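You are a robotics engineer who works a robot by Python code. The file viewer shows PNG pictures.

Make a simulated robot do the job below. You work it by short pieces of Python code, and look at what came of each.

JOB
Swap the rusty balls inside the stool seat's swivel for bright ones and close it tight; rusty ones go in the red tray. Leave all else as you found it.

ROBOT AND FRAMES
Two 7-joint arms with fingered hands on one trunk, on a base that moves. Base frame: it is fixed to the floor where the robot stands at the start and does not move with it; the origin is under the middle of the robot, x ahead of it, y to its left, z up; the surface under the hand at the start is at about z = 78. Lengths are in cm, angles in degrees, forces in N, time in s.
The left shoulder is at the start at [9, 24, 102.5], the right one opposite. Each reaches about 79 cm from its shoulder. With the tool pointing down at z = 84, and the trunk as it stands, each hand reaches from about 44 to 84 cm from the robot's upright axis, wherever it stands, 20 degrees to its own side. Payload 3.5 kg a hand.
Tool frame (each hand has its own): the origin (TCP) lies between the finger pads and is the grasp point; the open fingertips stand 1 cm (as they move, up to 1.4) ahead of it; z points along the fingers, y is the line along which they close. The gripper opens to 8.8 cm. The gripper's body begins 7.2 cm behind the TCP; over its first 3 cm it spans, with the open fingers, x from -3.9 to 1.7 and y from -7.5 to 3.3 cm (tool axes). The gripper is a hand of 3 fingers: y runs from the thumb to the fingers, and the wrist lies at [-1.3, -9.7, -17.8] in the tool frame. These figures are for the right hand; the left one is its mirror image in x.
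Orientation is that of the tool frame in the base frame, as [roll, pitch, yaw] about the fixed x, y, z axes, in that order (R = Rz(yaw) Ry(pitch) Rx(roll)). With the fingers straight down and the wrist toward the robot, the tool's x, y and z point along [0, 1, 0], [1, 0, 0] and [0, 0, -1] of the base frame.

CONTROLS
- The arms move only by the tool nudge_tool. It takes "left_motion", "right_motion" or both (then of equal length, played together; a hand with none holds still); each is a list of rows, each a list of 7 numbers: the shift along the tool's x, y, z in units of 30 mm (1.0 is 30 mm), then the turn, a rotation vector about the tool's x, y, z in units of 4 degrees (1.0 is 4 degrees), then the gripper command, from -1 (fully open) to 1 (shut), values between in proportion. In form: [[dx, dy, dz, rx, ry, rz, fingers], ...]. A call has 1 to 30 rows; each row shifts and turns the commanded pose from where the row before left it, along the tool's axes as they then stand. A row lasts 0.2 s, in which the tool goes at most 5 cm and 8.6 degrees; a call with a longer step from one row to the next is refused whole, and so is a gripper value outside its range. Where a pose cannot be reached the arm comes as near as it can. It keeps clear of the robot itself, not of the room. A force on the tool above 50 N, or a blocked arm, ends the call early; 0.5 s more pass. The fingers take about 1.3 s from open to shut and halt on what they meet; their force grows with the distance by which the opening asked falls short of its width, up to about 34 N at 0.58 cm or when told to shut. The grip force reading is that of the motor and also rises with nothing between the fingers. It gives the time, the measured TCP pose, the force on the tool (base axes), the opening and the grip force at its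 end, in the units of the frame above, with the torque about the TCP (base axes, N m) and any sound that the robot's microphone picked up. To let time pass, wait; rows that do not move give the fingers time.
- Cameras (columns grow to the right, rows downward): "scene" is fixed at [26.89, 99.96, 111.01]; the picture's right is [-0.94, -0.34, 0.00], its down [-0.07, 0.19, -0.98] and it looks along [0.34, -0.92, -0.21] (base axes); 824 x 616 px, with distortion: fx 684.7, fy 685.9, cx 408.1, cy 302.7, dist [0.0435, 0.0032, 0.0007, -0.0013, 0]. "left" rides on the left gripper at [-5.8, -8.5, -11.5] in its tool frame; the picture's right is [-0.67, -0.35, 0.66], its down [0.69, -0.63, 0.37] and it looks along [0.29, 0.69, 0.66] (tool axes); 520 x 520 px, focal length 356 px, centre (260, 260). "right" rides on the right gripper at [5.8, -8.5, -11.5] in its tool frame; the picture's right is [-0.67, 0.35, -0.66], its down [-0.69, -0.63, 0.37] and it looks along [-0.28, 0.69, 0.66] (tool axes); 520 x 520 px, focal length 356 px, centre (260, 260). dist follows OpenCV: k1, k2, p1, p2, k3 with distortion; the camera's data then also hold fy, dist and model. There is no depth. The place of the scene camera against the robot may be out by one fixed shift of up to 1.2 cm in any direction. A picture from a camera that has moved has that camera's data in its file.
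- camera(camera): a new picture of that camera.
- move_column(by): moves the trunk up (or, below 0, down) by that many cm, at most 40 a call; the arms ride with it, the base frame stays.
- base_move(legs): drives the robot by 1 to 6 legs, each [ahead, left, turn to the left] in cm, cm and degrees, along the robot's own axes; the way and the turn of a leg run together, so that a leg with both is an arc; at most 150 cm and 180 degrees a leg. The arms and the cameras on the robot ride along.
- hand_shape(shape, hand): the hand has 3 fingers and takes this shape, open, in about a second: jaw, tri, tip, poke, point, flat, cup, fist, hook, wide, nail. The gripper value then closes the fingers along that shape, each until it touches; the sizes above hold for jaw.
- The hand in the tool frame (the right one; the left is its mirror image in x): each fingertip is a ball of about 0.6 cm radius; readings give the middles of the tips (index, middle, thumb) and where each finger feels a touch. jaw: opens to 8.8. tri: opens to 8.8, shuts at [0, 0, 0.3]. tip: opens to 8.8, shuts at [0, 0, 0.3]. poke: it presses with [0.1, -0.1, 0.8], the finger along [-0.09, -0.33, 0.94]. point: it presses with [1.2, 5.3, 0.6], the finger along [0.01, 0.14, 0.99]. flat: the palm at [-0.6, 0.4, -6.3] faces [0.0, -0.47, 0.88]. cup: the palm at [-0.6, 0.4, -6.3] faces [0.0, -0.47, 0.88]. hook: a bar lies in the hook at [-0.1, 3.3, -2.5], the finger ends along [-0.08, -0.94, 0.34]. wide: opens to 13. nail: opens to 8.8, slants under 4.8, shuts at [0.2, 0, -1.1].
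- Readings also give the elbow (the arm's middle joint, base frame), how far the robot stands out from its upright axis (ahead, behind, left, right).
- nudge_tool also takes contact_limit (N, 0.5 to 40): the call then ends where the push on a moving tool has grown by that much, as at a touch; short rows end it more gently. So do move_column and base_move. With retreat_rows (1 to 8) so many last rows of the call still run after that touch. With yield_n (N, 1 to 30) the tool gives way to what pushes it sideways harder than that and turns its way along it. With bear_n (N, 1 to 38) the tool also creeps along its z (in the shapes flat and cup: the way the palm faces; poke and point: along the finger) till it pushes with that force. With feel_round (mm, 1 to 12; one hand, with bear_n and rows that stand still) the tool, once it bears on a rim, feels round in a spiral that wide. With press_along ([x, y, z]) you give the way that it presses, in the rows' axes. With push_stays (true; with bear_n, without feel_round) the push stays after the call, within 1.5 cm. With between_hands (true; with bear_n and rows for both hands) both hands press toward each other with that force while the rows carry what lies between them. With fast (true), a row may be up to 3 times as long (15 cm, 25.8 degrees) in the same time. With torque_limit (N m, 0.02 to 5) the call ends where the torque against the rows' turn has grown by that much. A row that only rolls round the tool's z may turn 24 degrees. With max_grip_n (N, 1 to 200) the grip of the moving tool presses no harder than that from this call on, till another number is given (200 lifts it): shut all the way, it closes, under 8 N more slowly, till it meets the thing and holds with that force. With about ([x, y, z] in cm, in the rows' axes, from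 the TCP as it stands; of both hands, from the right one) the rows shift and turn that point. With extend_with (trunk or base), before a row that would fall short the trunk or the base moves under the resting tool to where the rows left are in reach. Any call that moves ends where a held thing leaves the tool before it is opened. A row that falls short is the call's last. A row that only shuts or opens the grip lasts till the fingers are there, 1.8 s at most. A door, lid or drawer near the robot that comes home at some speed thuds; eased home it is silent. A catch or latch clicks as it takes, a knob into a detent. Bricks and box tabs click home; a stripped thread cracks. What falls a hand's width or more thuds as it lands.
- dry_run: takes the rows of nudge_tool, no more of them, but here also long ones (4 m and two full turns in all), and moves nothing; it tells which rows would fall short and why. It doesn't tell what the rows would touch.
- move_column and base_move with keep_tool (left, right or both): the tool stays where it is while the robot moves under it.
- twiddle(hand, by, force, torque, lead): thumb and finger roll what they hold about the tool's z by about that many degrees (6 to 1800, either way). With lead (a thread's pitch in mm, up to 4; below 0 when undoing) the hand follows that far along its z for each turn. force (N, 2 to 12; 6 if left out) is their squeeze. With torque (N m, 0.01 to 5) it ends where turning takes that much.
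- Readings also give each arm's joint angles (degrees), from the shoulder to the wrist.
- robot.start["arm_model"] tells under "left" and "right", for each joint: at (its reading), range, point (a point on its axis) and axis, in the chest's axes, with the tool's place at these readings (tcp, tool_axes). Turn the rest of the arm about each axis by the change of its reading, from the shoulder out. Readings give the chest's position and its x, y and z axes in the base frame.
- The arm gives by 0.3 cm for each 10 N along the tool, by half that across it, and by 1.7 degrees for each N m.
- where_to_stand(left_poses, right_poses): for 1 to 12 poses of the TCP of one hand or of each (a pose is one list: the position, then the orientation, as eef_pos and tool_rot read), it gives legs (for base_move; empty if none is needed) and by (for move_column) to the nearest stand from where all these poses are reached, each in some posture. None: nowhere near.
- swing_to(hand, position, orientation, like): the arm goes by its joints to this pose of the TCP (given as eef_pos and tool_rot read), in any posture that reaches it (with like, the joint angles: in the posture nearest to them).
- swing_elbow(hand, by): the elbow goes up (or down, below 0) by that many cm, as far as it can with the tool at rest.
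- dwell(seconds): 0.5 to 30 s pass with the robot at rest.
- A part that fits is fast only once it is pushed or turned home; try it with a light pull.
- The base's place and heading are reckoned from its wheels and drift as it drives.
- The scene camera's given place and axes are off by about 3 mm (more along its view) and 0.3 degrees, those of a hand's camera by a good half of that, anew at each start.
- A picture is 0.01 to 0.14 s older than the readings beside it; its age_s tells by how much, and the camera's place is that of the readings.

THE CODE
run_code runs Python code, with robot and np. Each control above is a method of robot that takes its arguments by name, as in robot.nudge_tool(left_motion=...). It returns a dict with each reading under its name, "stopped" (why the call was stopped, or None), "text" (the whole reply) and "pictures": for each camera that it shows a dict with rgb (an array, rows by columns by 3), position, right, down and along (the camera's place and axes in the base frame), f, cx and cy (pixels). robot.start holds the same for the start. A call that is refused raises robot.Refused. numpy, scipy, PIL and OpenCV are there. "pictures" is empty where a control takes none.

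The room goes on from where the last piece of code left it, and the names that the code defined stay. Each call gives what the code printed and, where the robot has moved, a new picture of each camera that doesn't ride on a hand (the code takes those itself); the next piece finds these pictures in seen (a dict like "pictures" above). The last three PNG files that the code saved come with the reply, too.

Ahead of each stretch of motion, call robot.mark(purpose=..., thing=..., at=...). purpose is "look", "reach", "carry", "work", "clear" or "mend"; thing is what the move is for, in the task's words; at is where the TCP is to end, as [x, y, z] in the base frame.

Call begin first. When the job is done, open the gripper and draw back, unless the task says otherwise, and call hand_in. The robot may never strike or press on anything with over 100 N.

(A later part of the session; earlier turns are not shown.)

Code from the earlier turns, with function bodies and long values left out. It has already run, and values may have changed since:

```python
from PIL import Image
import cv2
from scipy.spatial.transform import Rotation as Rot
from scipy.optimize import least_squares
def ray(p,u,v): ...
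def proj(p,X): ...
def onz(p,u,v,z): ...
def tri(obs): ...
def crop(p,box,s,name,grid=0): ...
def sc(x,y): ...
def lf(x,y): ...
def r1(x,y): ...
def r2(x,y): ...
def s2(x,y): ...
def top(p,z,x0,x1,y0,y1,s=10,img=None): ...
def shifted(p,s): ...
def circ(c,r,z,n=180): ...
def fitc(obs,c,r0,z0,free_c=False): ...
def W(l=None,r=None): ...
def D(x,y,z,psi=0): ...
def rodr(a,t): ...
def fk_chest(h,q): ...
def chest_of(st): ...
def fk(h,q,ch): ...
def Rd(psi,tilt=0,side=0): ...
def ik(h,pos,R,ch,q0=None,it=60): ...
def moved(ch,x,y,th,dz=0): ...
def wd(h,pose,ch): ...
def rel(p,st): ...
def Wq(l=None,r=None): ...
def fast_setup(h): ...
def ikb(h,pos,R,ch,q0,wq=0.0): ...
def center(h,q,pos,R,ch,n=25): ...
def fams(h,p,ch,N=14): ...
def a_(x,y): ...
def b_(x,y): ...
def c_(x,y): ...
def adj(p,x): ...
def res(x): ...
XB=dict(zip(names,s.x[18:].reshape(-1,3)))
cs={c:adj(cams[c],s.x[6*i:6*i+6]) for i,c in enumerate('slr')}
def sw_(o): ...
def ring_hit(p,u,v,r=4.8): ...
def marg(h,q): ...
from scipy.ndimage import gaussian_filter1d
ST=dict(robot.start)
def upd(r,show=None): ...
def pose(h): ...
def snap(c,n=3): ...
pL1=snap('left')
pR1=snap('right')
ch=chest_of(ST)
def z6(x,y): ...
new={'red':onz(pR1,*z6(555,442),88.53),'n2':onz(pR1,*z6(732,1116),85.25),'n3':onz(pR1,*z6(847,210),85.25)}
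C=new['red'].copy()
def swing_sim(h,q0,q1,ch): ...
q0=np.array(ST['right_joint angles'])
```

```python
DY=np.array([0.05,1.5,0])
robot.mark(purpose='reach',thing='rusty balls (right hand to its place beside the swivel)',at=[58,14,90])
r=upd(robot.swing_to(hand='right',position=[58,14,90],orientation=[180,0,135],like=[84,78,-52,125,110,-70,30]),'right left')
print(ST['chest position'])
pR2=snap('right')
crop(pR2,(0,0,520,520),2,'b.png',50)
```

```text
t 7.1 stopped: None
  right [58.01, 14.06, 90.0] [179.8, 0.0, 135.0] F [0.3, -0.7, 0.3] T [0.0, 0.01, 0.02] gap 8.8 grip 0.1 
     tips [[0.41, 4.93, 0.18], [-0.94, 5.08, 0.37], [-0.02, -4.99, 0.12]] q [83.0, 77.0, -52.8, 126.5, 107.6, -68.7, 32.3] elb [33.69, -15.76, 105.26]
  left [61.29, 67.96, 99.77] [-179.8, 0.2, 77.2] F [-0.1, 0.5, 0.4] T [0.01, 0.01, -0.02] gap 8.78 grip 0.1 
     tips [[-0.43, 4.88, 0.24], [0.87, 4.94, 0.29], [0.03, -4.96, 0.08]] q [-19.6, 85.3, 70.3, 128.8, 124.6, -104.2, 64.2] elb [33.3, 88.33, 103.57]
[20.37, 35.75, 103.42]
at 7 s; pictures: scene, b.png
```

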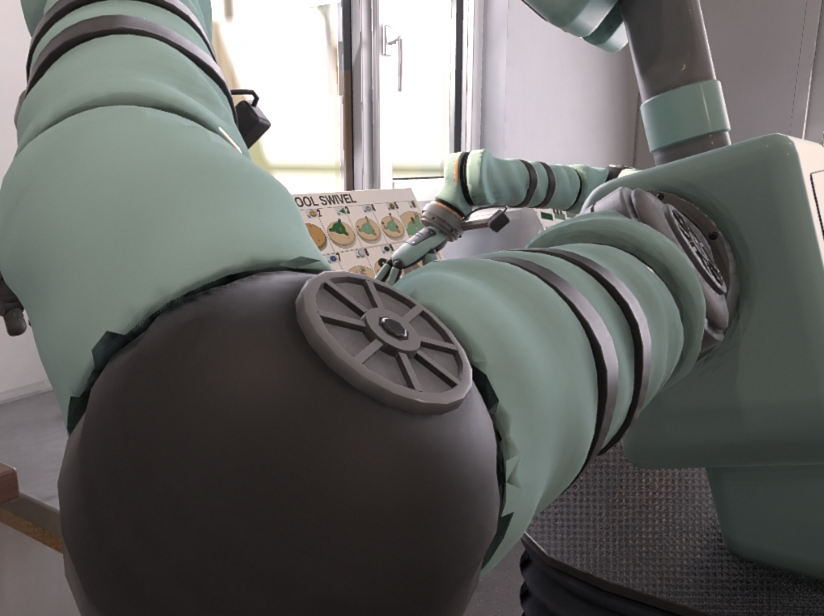

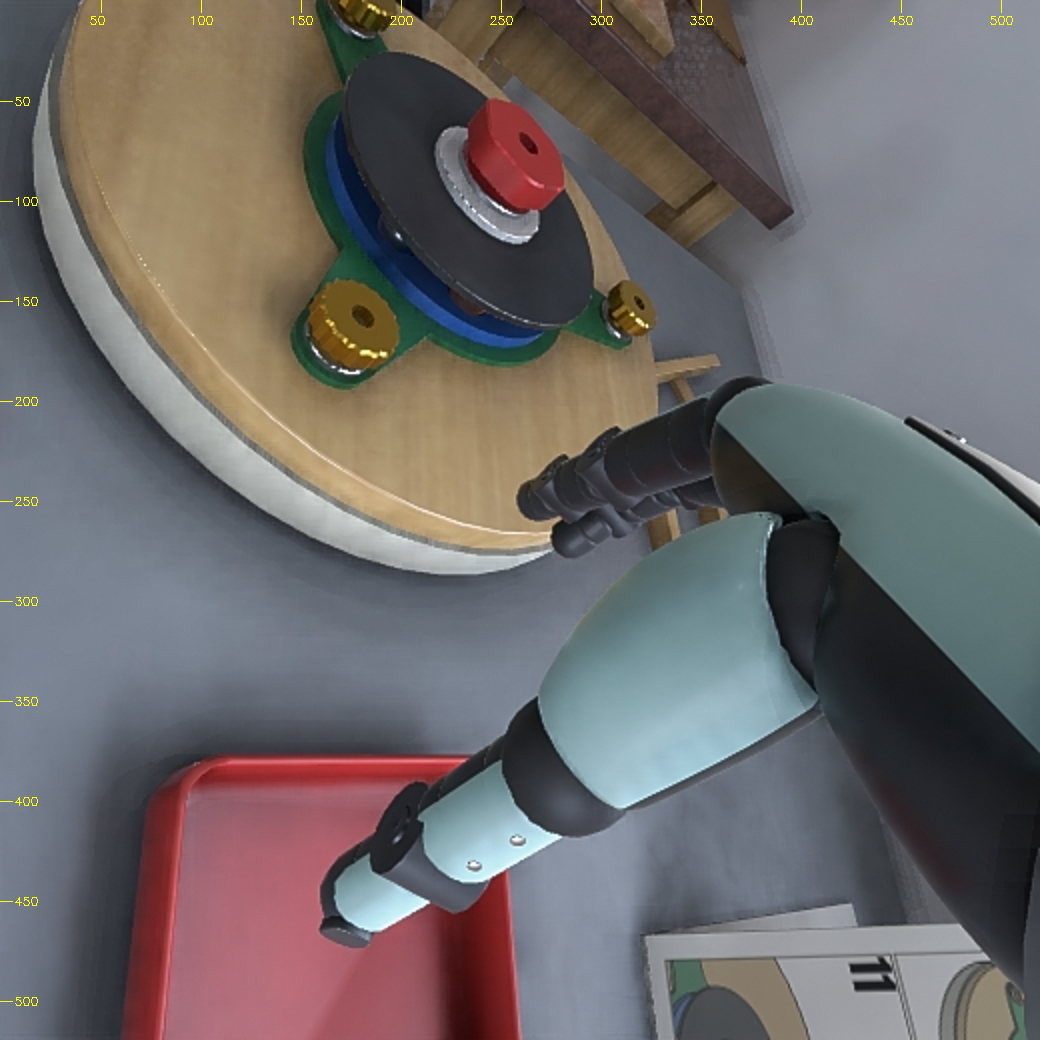

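```python
def gv(gap,full=8.8): return float(np.clip(1-2*gap/full,-1,1))
GR={'left':-1.0,'right':-1.0}
def mkrows(h,wps,g=None,v=4.0,w=7.0,rnd=2.0,start=None,n=None,ease=True,gspan=(0,1)):
    """wps: list of (pos,R or None); smooth path, v cm per row at most, w deg per row at most"""
    p0,R0=pose(h) if start is None else start
    Ps=[p0];Rs=[R0]
    for p,Rr in wps: Ps.append(np.array(p,float));Rs.append(Rs[-1] if Rr is None else Rr)
    seg=[max(np.linalg.norm(Ps[i+1]-Ps[i]),np.degrees(Rot.from_matrix(Rs[i+1]@Rs[i].T).magnitude())*v/w,1e-4) for i in range(len(Ps)-1)]
    s=np.r_[0,np.cumsum(seg)];N=600;ss=np.linspace(0,s[-1],N)
    Pd=np.stack([np.interp(ss,s,np.array(Ps)[:,k]) for k in range(3)],1)
    rv=np.array([Rot.from_matrix(Rr@R0.T).as_rotvec() for Rr in Rs])
    Vd=np.stack([np.interp(ss,s,rv[:,k]) for k in range(3)],1)
    if len(Ps)>2 and rnd>0:
        sg=min(rnd/s[-1]*N,N/8)
        def sm(A):
            E=np.r_[2*A[0]-A[:0:-1],A,2*A[-1]-A[-2::-1]];return gaussian_filter1d(E,sg,axis=0)[N-1:2*N-1]
        Pd,Vd=sm(Pd),sm(Vd)
    def prof(n):
        t=(np.arange(n)+.5)/n
        vv=np.minimum(1,np.minimum(np.sin(np.minimum(t/.25,1)*np.pi/2),np.sin(np.minimum((1-t)/.35,1)*np.pi/2))) if ease else np.ones(n)
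        return np.cumsum(vv)/vv.sum()
    if n is None:
        n=1
        while np.diff(np.r_[0,prof(n)]).max()*s[-1]>v: n+=1
    u=prof(n)*(N-1);rows=[];pc,Rc=p0,R0;g0=GR[h];g=g0 if g is None else g
    for i,ui in enumerate(u):
        p=np.array([np.interp(ui,np.arange(N),Pd[:,k]) for k in range(3)])
        Rr=Rot.from_rotvec([np.interp(ui,np.arange(N),Vd[:,k]) for k in range(3)]).as_matrix()@R0
        f=np.clip(((i+1)/n-gspan[0])/max(gspan[1]-gspan[0],1e-6),0,1)
        rows.append([*(Rc.T@(p-pc)/3),*(np.degrees(Rot.from_matrix(Rc.T@Rr).as_rotvec())/4),g0+(g-g0)*f]);pc,Rc=p,Rr
    return [[float(x) for x in r] for r in rows]
def run(h,rows,show=True,**kw):
    r=robot.nudge_tool(**{h+'_motion':rows},**kw);GR[h]=rows[-1][6];return upd(r,h if show else None)
def dry(h,rows):
    r=robot.dry_run(**{h+'_motion':rows});print('DRY',len(rows),r['text'][:700]);return r
def still(h,n=1,g=None): return [[0,0,0,0,0,0,GR[h] if g is None else g] for i in range(n)]
crop(pR2,(140,0,340,200),6,'a.png',10)
rows=mkrows('left',[([66,42,99],Rd(-30)),([67.4,34.5,93.5],Rd(-35))],g=gv(6.5),rnd=4)
dry('left',rows)
```

```text
DRY 12 left hand would fall short: row 11, 12 (row 11: joint 2 at its end (1 is at the shoulder); short by 0.8 cm and 1.0 degrees; another posture of the arm reaches the last pose; with extend_with the robot looks for a place from which the rows are in reach)
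left fingertips at the last pose, as now bent (base frame): [[70.9, 31.2, 93.4], [71.8, 32.2, 93.3], [63.1, 37.3, 93.5]]
at 7 s; pictures: scene, a.png
```

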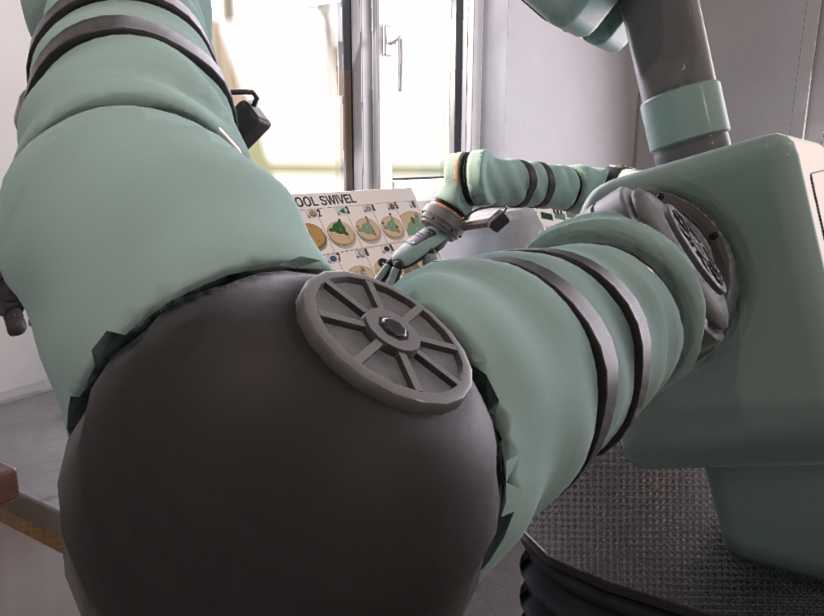

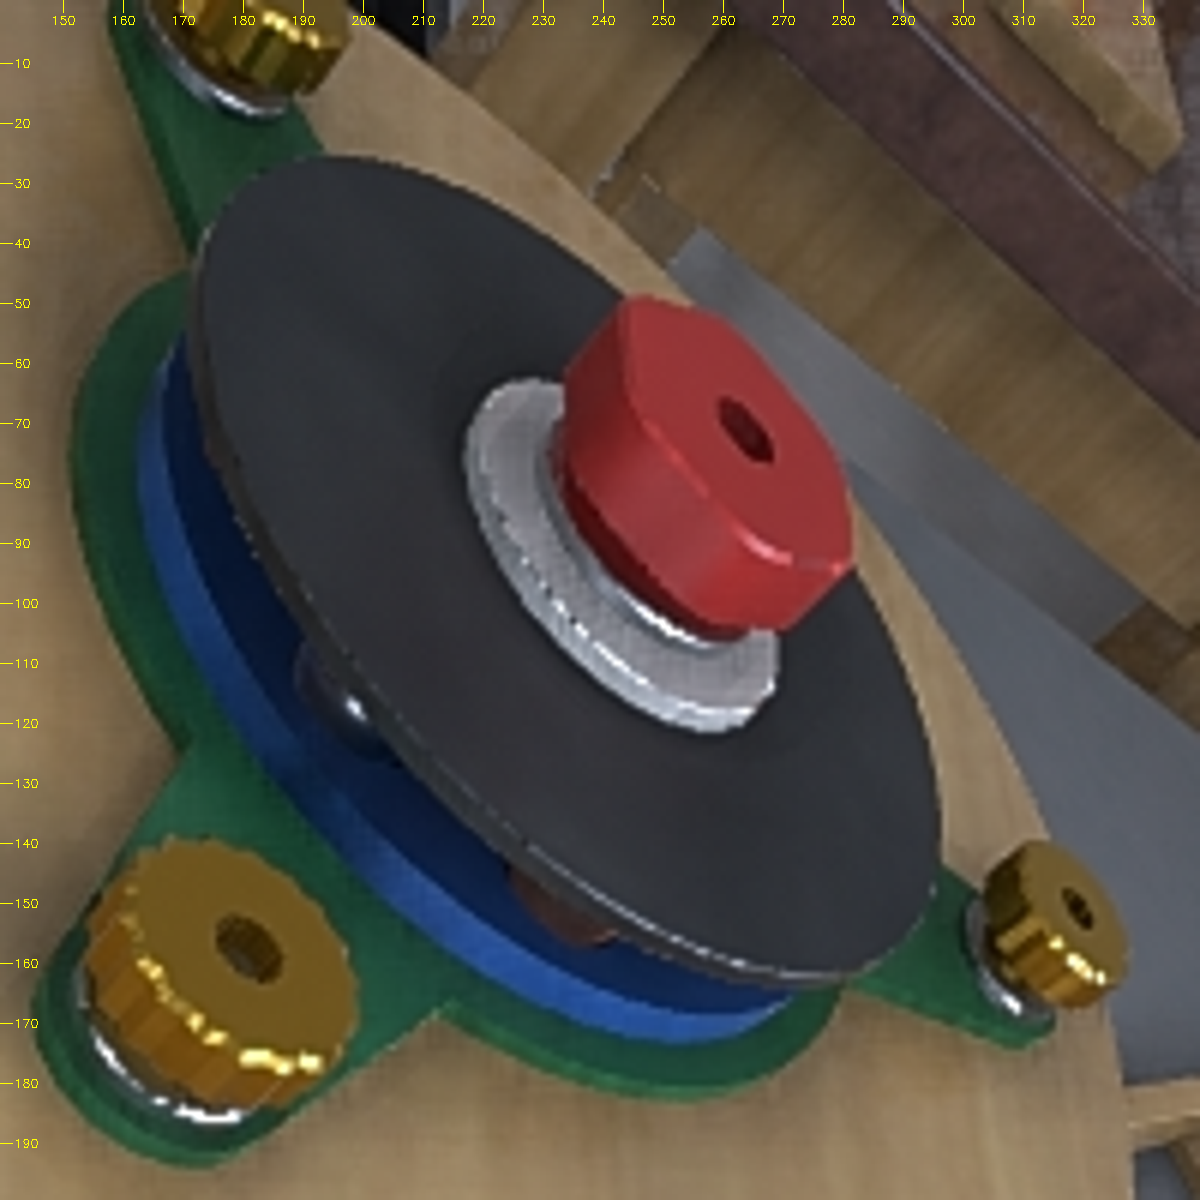

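```python
ch=chest_of(ST)
def z2(x,y): return (140+x/6-.5,y/6-.5)
print(tri([(pR1,*z6(555,442)),(pR2,*z2(746,431))]),tri([(pR1,*z6(732,1116)),(pR2,*z2(249,948))]),tri([(pR1,*z6(847,210)),(pR2,*z2(1077,908))]))
q0=np.array(ST['left_joint angles'])
for seed in([70,62,-35,118,90,-95,80],[85,62,-55,118,90,-95,80]):
    q1,e=ikb('left',[67.4,34.5,93.5],Rd(-35),ch,seed);print(q1,e)
    swing_sim('left',q0,q1,ch)
```

```text
(array([67.35, 34.46, 88.65]), [0.03, 0.03]) (array([60.17, 26.4 , 85.28]), [0.03, 0.03]) (array([77.91, 32.3 , 85.33]), [0.04, 0.04])
[  86.24   58.36  -45.66  121.11   97.59 -104.37   87.5 ] 0.24099560801597247
0.0 tcp [ 60.9  67.8 100.1] fing [ 66.  67. 100.] thumb [ 56.  69. 100.] cam [ 51.  64. 112.] elb [ 33.  88. 104.]
0.1 tcp [62.4 67.  98.3] fing [67. 66. 98.] thumb [57. 68. 98.] cam [ 53.  64. 110.] elb [ 35.  88. 101.]
0.2 tcp [63.9 65.3 96.6] fing [69. 64. 97.] thumb [59. 66. 97.] cam [ 55.  63. 109.] elb [37. 87. 99.]
0.3 tcp [65.5 62.7 95.1] fing [70. 62. 95.] thumb [61. 64. 95.] cam [ 57.  61. 108.] elb [40. 86. 97.]
0.4 tcp [66.9 59.2 93.9] fing [72. 58. 94.] thumb [62. 60. 94.] cam [ 58.  59. 107.] elb [43. 85. 95.]
0.5 tcp [68.  55.2 93.2] fing [73. 54. 93.] thumb [63. 57. 93.] cam [ 59.  55. 106.] elb [46. 83. 95.]
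0.6 tcp [68.6 50.7 92.8] fing [73. 49. 93.] thumb [64. 53. 93.] cam [ 60.  51. 106.] elb [49. 80. 95.]
0.7 tcp [68.8 46.2 92.8] fing [73. 44. 93.] thumb [64. 48. 93.] cam [ 60.  47. 106.] elb [52. 78. 95.]
0.8 tcp [68.6 41.8 92.9] fing [73. 39. 93.] thumb [64. 44. 93.] cam [ 60.  43. 105.] elb [55. 75. 97.]
0.9 tcp [68.  37.9 93.1] fing [72. 35. 93.] thumb [64. 41. 93.] cam [ 59.  39. 105.] elb [58. 72. 99.]
1.0 tcp [67.5 34.6 93.4] fing [72. 32. 93.] thumb [63. 37. 93.] cam [ 57.  35. 105.] elb [ 59.  69. 102.]
[ 92.62  61.94 -53.78 121.25  97.2  -97.6   87.52] 1.6538112258582438e-05
0.0 tcp [ 60.9  67.8 100.1] fing [ 66.  67. 100.] thumb [ 56.  69. 100.] cam [ 51.  64. 112.] elb [ 33.  88. 104.]
0.1 tcp [62.5 66.6 98.3] fing [67. 66. 98.] thumb [58. 68. 98.] cam [ 53.  64. 110.] elb [ 35.  88. 101.]
0.2 tcp [64.1 64.5 96.7] fing [69. 63. 97.] thumb [59. 66. 97.] cam [ 55.  62. 109.] elb [37. 87. 99.]
0.3 tcp [65.6 61.5 95.3] fing [70. 60. 95.] thumb [61. 63. 95.] cam [ 57.  60. 108.] elb [40. 86. 97.]
0.4 tcp [67.  57.7 94.3] fing [72. 56. 94.] thumb [62. 59. 94.] cam [ 58.  58. 107.] elb [43. 84. 96.]
0.5 tcp [67.9 53.5 93.6] fing [73. 52. 94.] thumb [63. 55. 94.] cam [ 59.  54. 107.] elb [47. 82. 96.]
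0.6 tcp [68.4 49.1 93.4] fing [73. 47. 93.] thumb [64. 51. 93.] cam [ 60.  50. 106.] elb [50. 80. 96.]
0.7 tcp [68.5 44.7 93.3] fing [73. 42. 93.] thumb [64. 47. 93.] cam [ 60.  46. 106.] elb [53. 78. 97.]
0.8 tcp [68.2 40.6 93.3] fing [73. 38. 93.] thumb [64. 43. 93.] cam [ 59.  42. 106.] elb [56. 75. 99.]
0.9 tcp [67.7 37.2 93.4] fing [72. 34. 93.] thumb [64. 40. 93.] cam [ 58.  38. 106.] elb [ 58.  72. 102.]
1.0 tcp [67.4 34.5 93.5] fing [71. 32. 93.] thumb [63. 37. 94.] cam [ 57.  35. 105.] elb [ 59.  69. 105.]
at 7 s; pictures: none, as the robot has not moved
```

```python
C=np.array([67.36,34.46,88.63])
robot.mark(purpose='reach',thing="the swivel's red nut",at=[67.4,34.5,93.5])
r=upd(robot.swing_to(hand='left',position=[67.4,34.5,93.5],orientation=[180,0,55],like=[92,62,-54,121,97,-97,87]),'left')
r=upd(robot.hand_shape(shape='tip',hand='left'),'left');GR['left']=-1.0
pL2=snap('left');pR3=snap('right')
crop(pL2,(0,0,520,520),2,'a.png',50);crop(pR3,(120,0,420,250),4,'b.png',10)
print(proj(pL2,C),proj(pR3,C))
```

```text
t 10.9 stopped: None
  left [67.34, 34.57, 93.51] [-179.8, 0.1, 55.1] F [-0.3, 0.3, -0.5] T [-0.07, -0.01, -0.01] gap 8.78 grip 0.0 
     tips [[-0.43, 4.88, 0.24], [0.87, 4.94, 0.29], [0.03, -4.96, 0.08]] q [94.8, 63.0, -55.2, 122.0, 98.2, -97.0, 88.3] elb [58.94, 69.46, 105.77]
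t 11.8 stopped: None
  left [67.35, 34.57, 93.51] [-179.8, 0.1, 55.1] F [-1.1, 0.7, 0.0] T [0.01, -0.01, 0.0] gap 8.61 grip 0.0 
     tips [[0.02, 4.87, 0.17], [0.64, -0.36, -3.59], [0.03, -4.96, 0.08]] q [94.8, 63.0, -55.2, 122.0, 98.2, -97.0, 88.3] elb [58.94, 69.46, 105.77]
[[336.77 350.53]] [[263.95  69.33]]
at 12 s; pictures: scene, a.png, b.png
```

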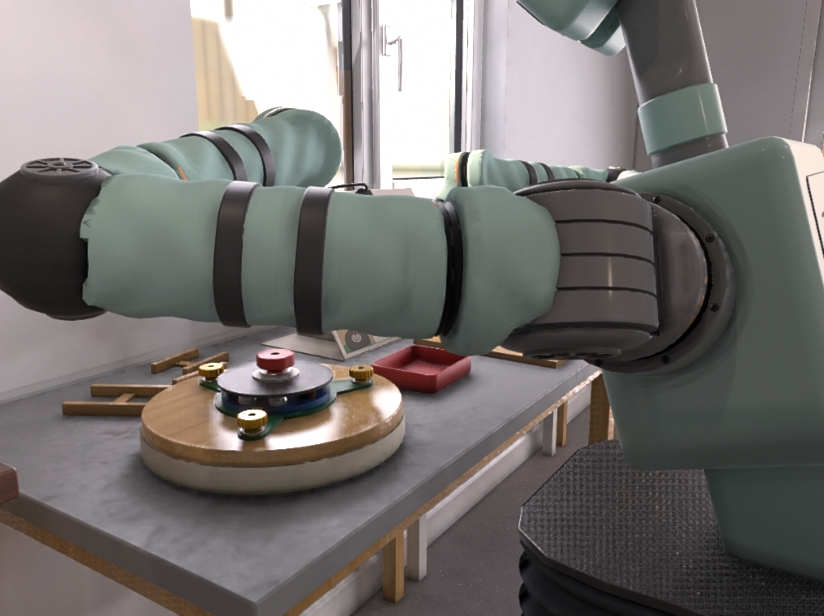

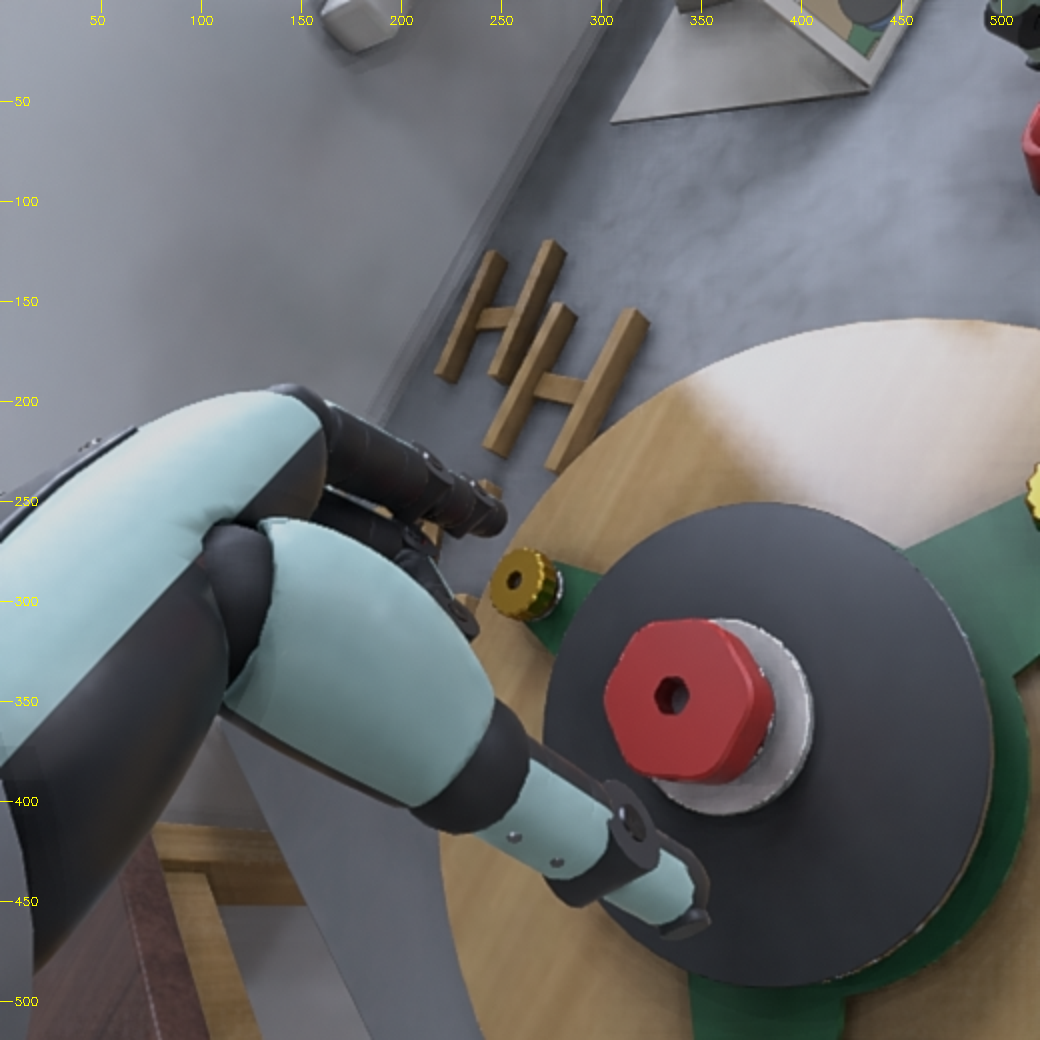

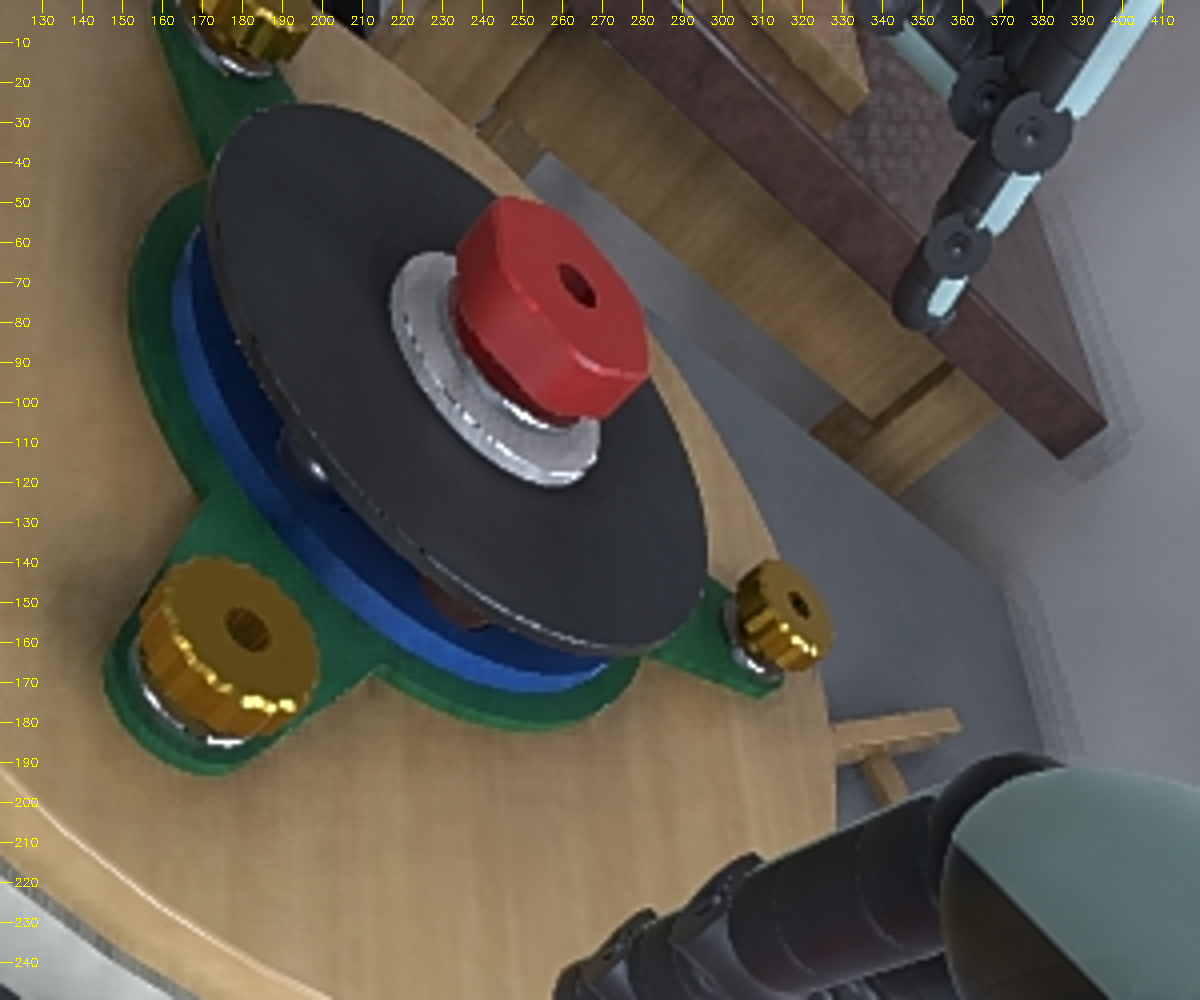

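```python
from scipy.ndimage import map_coordinates
def tips_w(h):
    p,Rr=pose(h);return np.array(ST[h+'_fingertips'])@Rr.T+p
def over(p,box,s,name,curves=(),pts=(),balls=(),grid=10,gamma=1):
    img=p['rgb'] if gamma==1 else (255*(p['rgb']/255.)**gamma).astype(np.uint8)
    a=crop(img,box,s,None,grid)
    def T(uv): return ((np.array(uv)-box[:2]+.5)*s)
    for c in curves:
        for q in T(proj(p,c)): cv2.circle(a,tuple(int(x) for x in q),1,(0,255,255),-1)
    for X in pts:
        q=T(proj(p,X)[0]).astype(int);cv2.drawMarker(a,tuple(int(x) for x in q),(0,255,0),cv2.MARKER_CROSS,12,1)
    for X,r_ in balls:
        d=np.array(X)-p['position'];d/=np.linalg.norm(d);e1=np.cross(d,[0,0,1]);e1/=np.linalg.norm(e1);e2=np.cross(d,e1)
        t=np.linspace(0,2*np.pi,40)[:,None]
        for q in T(proj(p,X+r_*(np.cos(t)*e1+np.sin(t)*e2))): cv2.circle(a,tuple(int(x) for x in q),1,(255,0,255),-1)
    if name: Image.fromarray(a).save(name)
    return a
tl=tips_w('left')
over(pL2,(210,230,420,490),5,'a.png',balls=[(t,.58) for t in tl],pts=[C],gamma=.7)
over(pR3,(320,40,400,100),10,'b.png',balls=[(t,.58) for t in tl],gamma=.7)
print(robot.start['text'] if 0 else '', {k:v for k,v in pL2.items() if k!='rgb'})
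p,Rr=pose('left');print('cam in tool',Rr.T@(pL2['position']-p),Rr.T@pL2['along'])
p,Rr=pose('right');print('cam in tool',Rr.T@(pR3['position']-p),Rr.T@pR3['along'], pR3['position'],pR2['position'])
```

```text
{'position': array([ 57.18,  34.54, 105.09]), 'right': array([-0.67, -0.35, -0.65]), 'down': array([-0.12,  0.92, -0.37]), 'along': array([ 0.73, -0.16, -0.66]), 'f': 355.5, 'cx': 260.0, 'cy': 260.0, 'age_s': 0.039}
cam in tool [ -5.86  -8.36 -11.54] [0.28 0.7  0.66]
cam in tool [  5.86  -8.53 -11.75] [-0.28  0.69  0.66] [ 47.95  11.91 101.63] [ 47.92  11.99 101.72]
at 12 s; pictures: a.png, b.png
```

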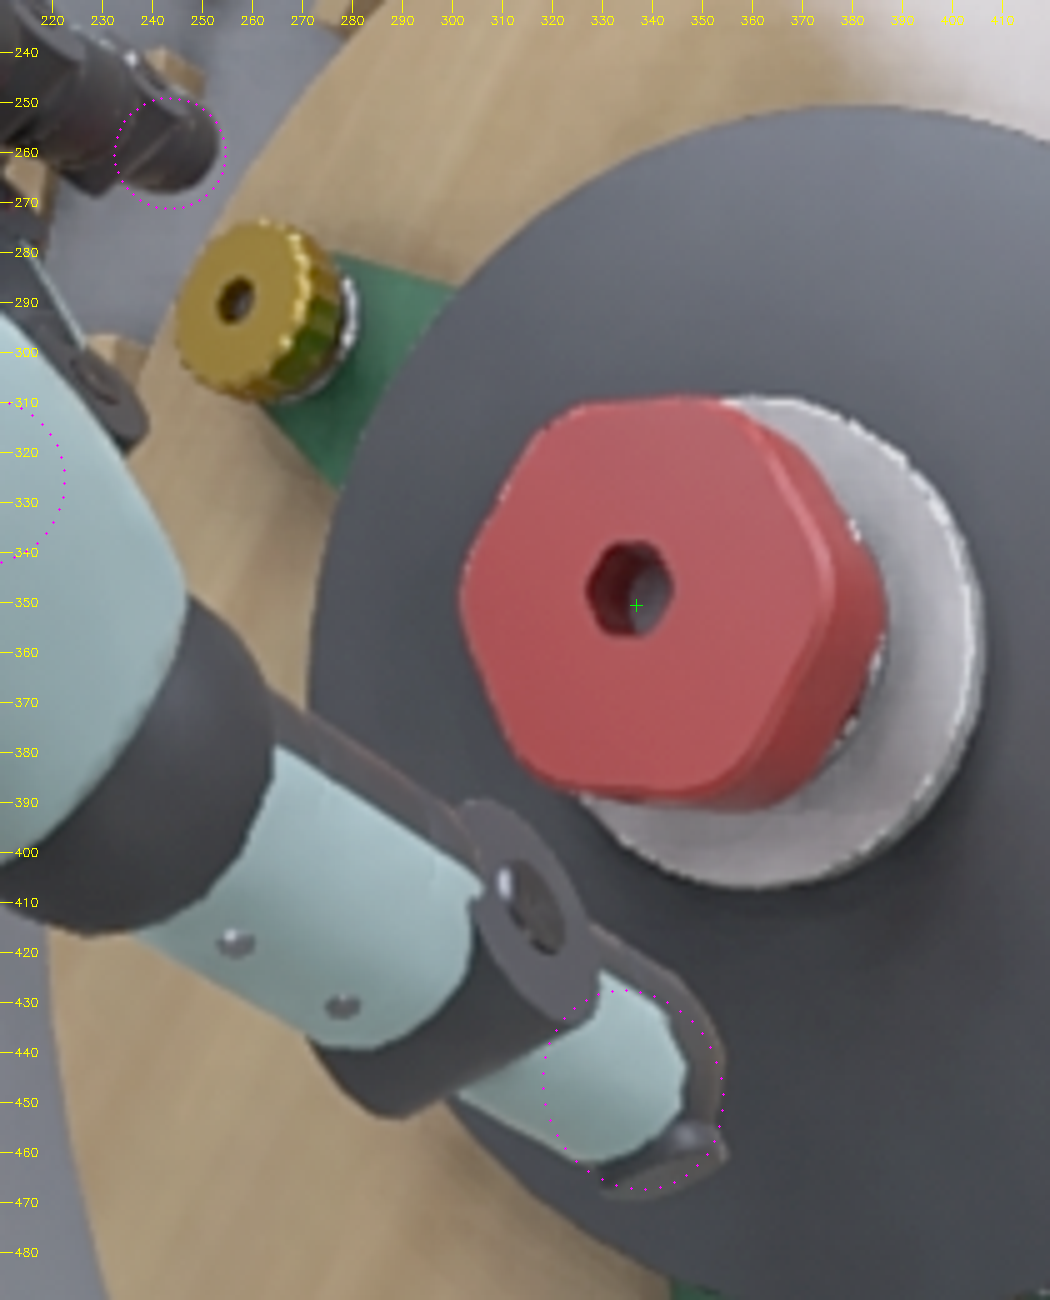

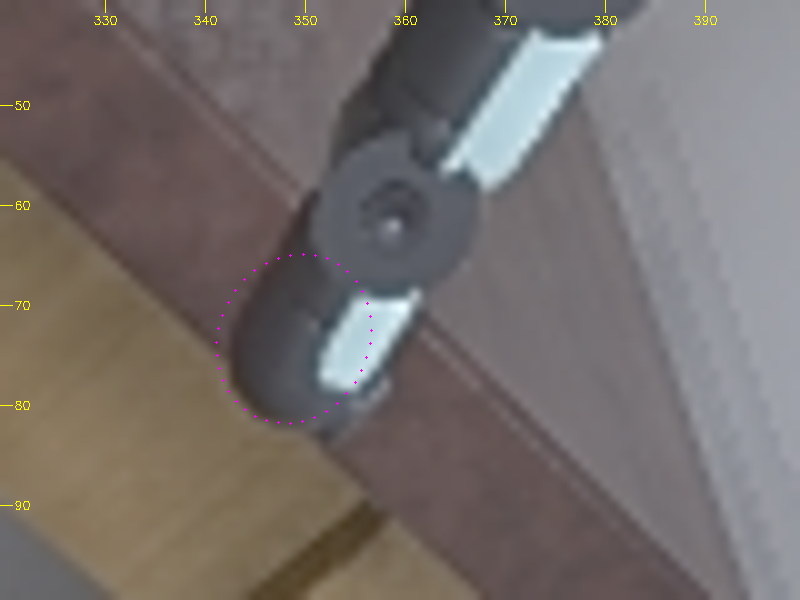

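```python
robot.mark(purpose='reach',thing="the swivel's red nut",at=[67.36,34.46,88.1])
rows=mkrows('left',[([67.38,34.44,88.1],Rd(-35))],g=gv(5.6),v=1.6)
r=run('left',rows,contact_limit=6)
pL3=snap('left');pR4=snap('right');pS=snap('scene')
tl=tips_w('left')
over(pL3,(190,220,400,460),5,'a.png',balls=[(t,.58) for t in tl],pts=[C],gamma=.7)
over(pR4,(190,0,330,140),8,'b.png',balls=[(t,.58) for t in tl],pts=[C],gamma=.7)
crop(pS,(205,320,345,420),9,'c.png',10)
```

```text
t 14.4 stopped: None
  left [67.56, 34.3, 88.11] [-179.8, 0.1, 55.1] F [-0.1, -0.2, 0.7] T [-0.01, -0.01, 0.0] gap 5.64 grip 0.0 
     tips [[0.02, 3.41, 0.31], [0.7, -0.28, -3.93], [0.04, -3.5, 0.3]] q [87.6, 61.2, -57.3, 123.3, 88.0, -93.1, 88.1] elb [59.07, 69.57, 102.49]
  > left joints allow a turn about the tool's z of: [120.0, -110.0]
at 14 s; pictures: scene, a.png, b.png, c.png
```

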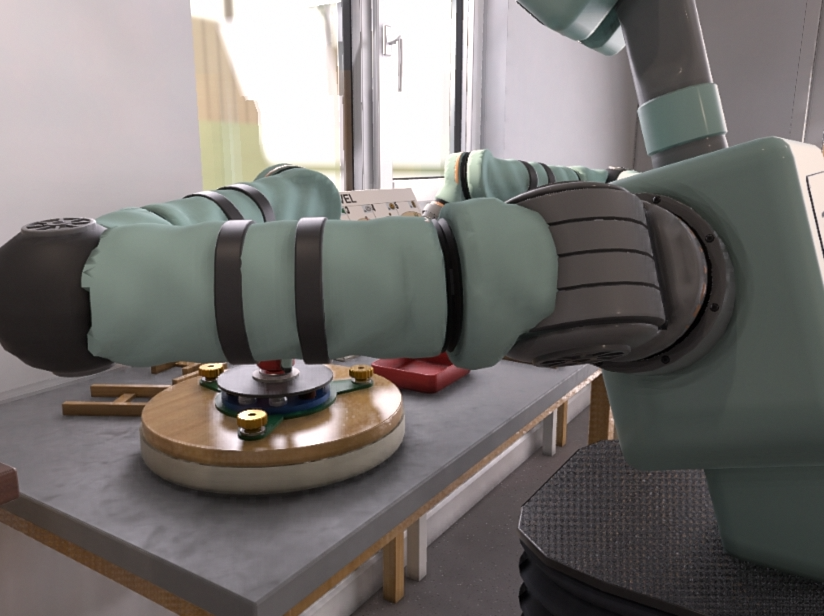

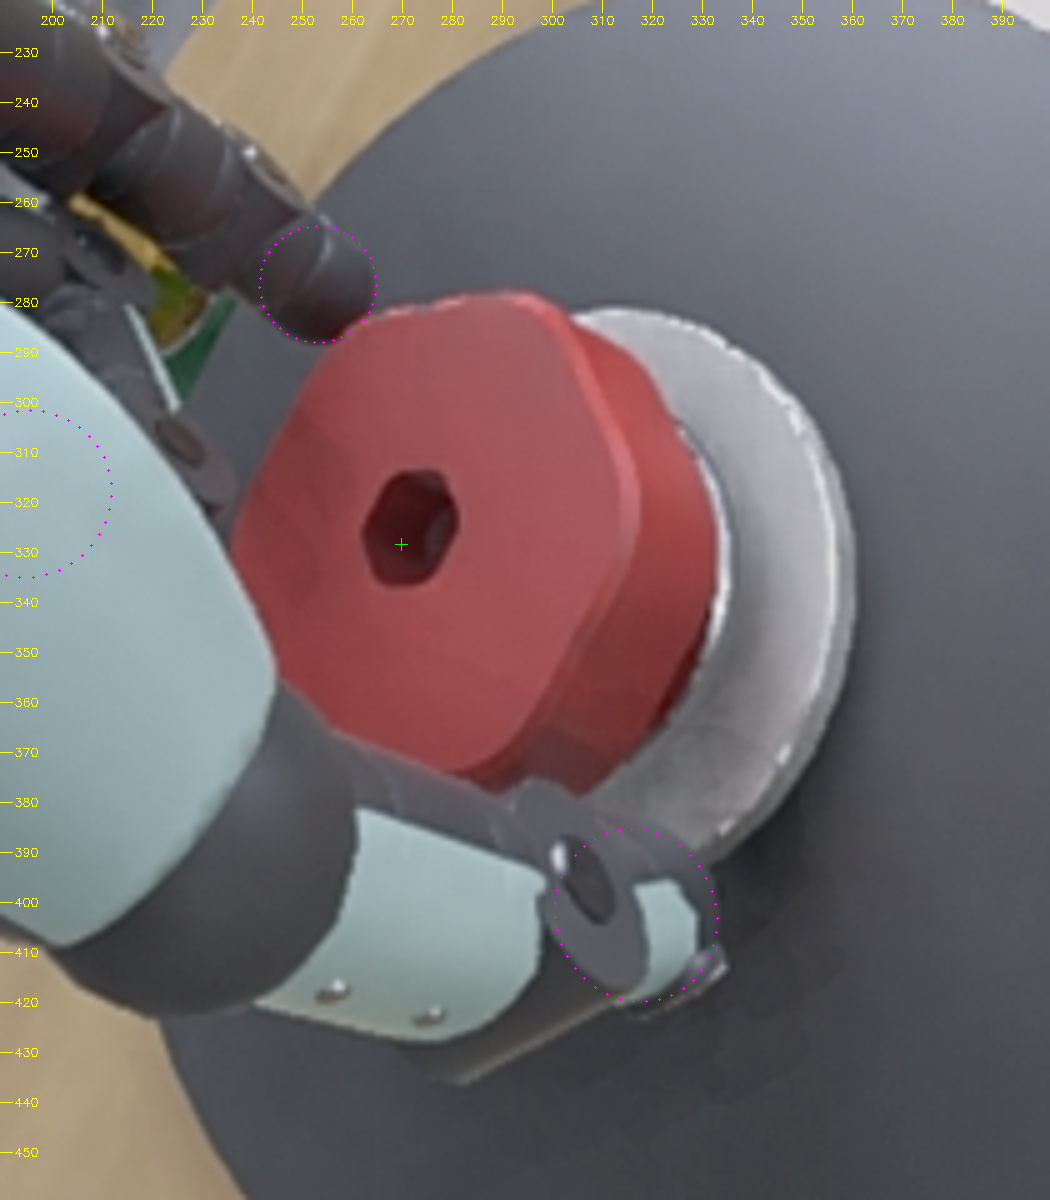

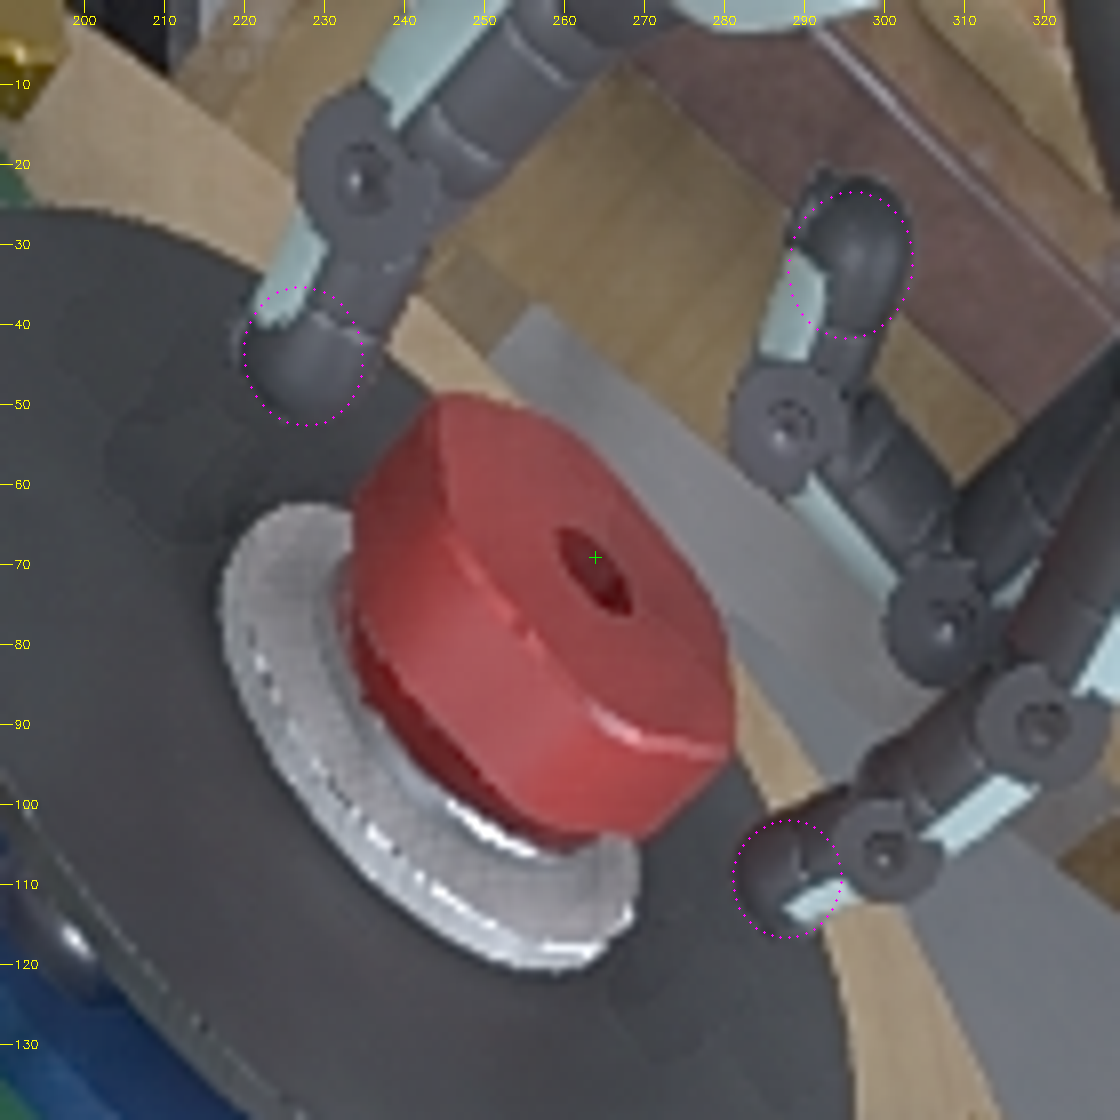

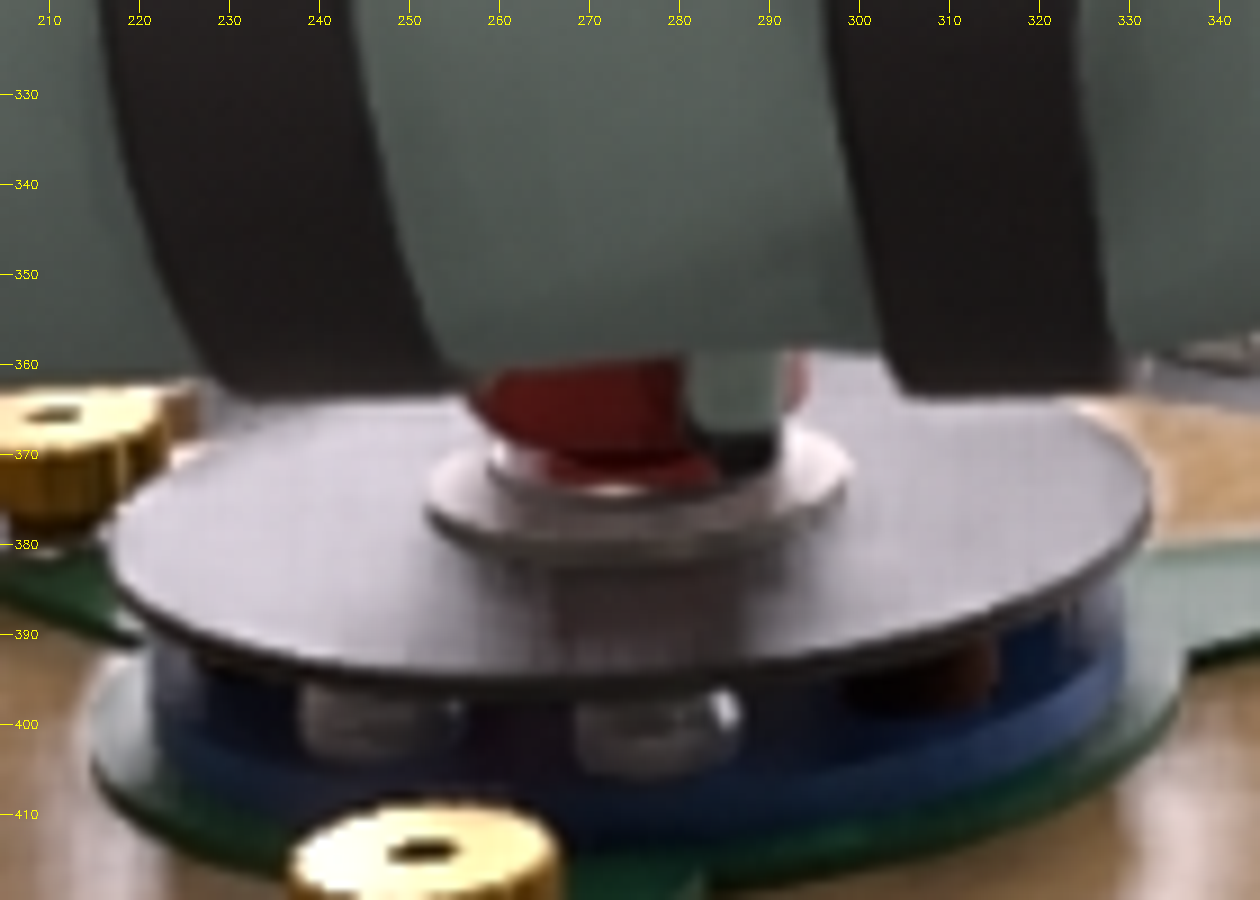

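```python
def in_tool(p,h=None,ps=None):
    t,Rr=pose(h) if ps is None else ps
    q=dict(p);q['position']=Rr.T@(p['position']-t)
    for k in('right','down','along'): q[k]=Rr.T@p[k]
    return q
cL=in_tool(pL3,'left');cR=in_tool(pR4,'left');print(cL['position'],cL['right'],cL['down'],cL['along'])
tp=np.array(ST['left_fingertips'])
def res(x):
    N=x[:3];c=shifted(cR,x[3:6])
    return np.r_[(proj(cL,N)[0]-[271.6,325.2])/1.0,(proj(c,N)[0]-[263.9,70.8])/.4,(proj(c,tp[2])[0]-[227.6,43.0])/.6,(proj(c,tp[0])[0]-[288.3,108.6])/.6,(proj(c,tp[1])[0]-[295.6,31.0])/.8,x[3:6]/.15]
s=least_squares(res,[0,0,-.5,0,0,0]);print(s.x,s.fun)
```

```text
[ -5.8   -8.5  -11.47] [-0.67 -0.35  0.66] [ 0.69 -0.63  0.37] [0.28 0.69 0.66]
[-0.07 -0.12 -0.4  -0.01  0.05  0.06] [ 0.2   0.14  0.19  0.   -0.22 -0.11 -0.46 -0.25  0.45  0.6  -0.09  0.36
  0.41]
at 14 s; pictures: none, as the robot has not moved
```

```python
robot.mark(purpose='work',thing="the swivel's red nut (undo)",at=[67.36,34.4,88.1])
r=run('left',[[-0.1/3,-0.08/3,0,0,0,0,gv(4.9)]],show=False)
r=upd(robot.twiddle(hand='left',by=-90,force=9,torque=0.8,lead=-1.25),'left')
pL4=snap('left');pR5=snap('right')
over(pL4,(190,220,400,460),4,'a.png',gamma=.7)
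over(pR5,(140,0,340,200),5,'b.png',gamma=.7)
```

```text
t 23.6 stopped: None
  left [67.31, 34.47, 88.3] [179.7, 0.2, 145.0] F [0.5, -0.8, -0.8] T [-0.01, 0.02, 0.01] gap 4.99 grip 0.1 
     tips [[-0.03, 3.03, 0.4], [0.68, -0.33, -3.92], [0.02, -3.13, 0.32]] q [148.2, 31.0, -127.4, 101.7, 137.1, -91.7, 173.3] elb [53.4, 49.17, 123.67]
  > fingers rolled: -90.0
  > strokes: 2
at 24 s; pictures: scene, a.png, b.png
```

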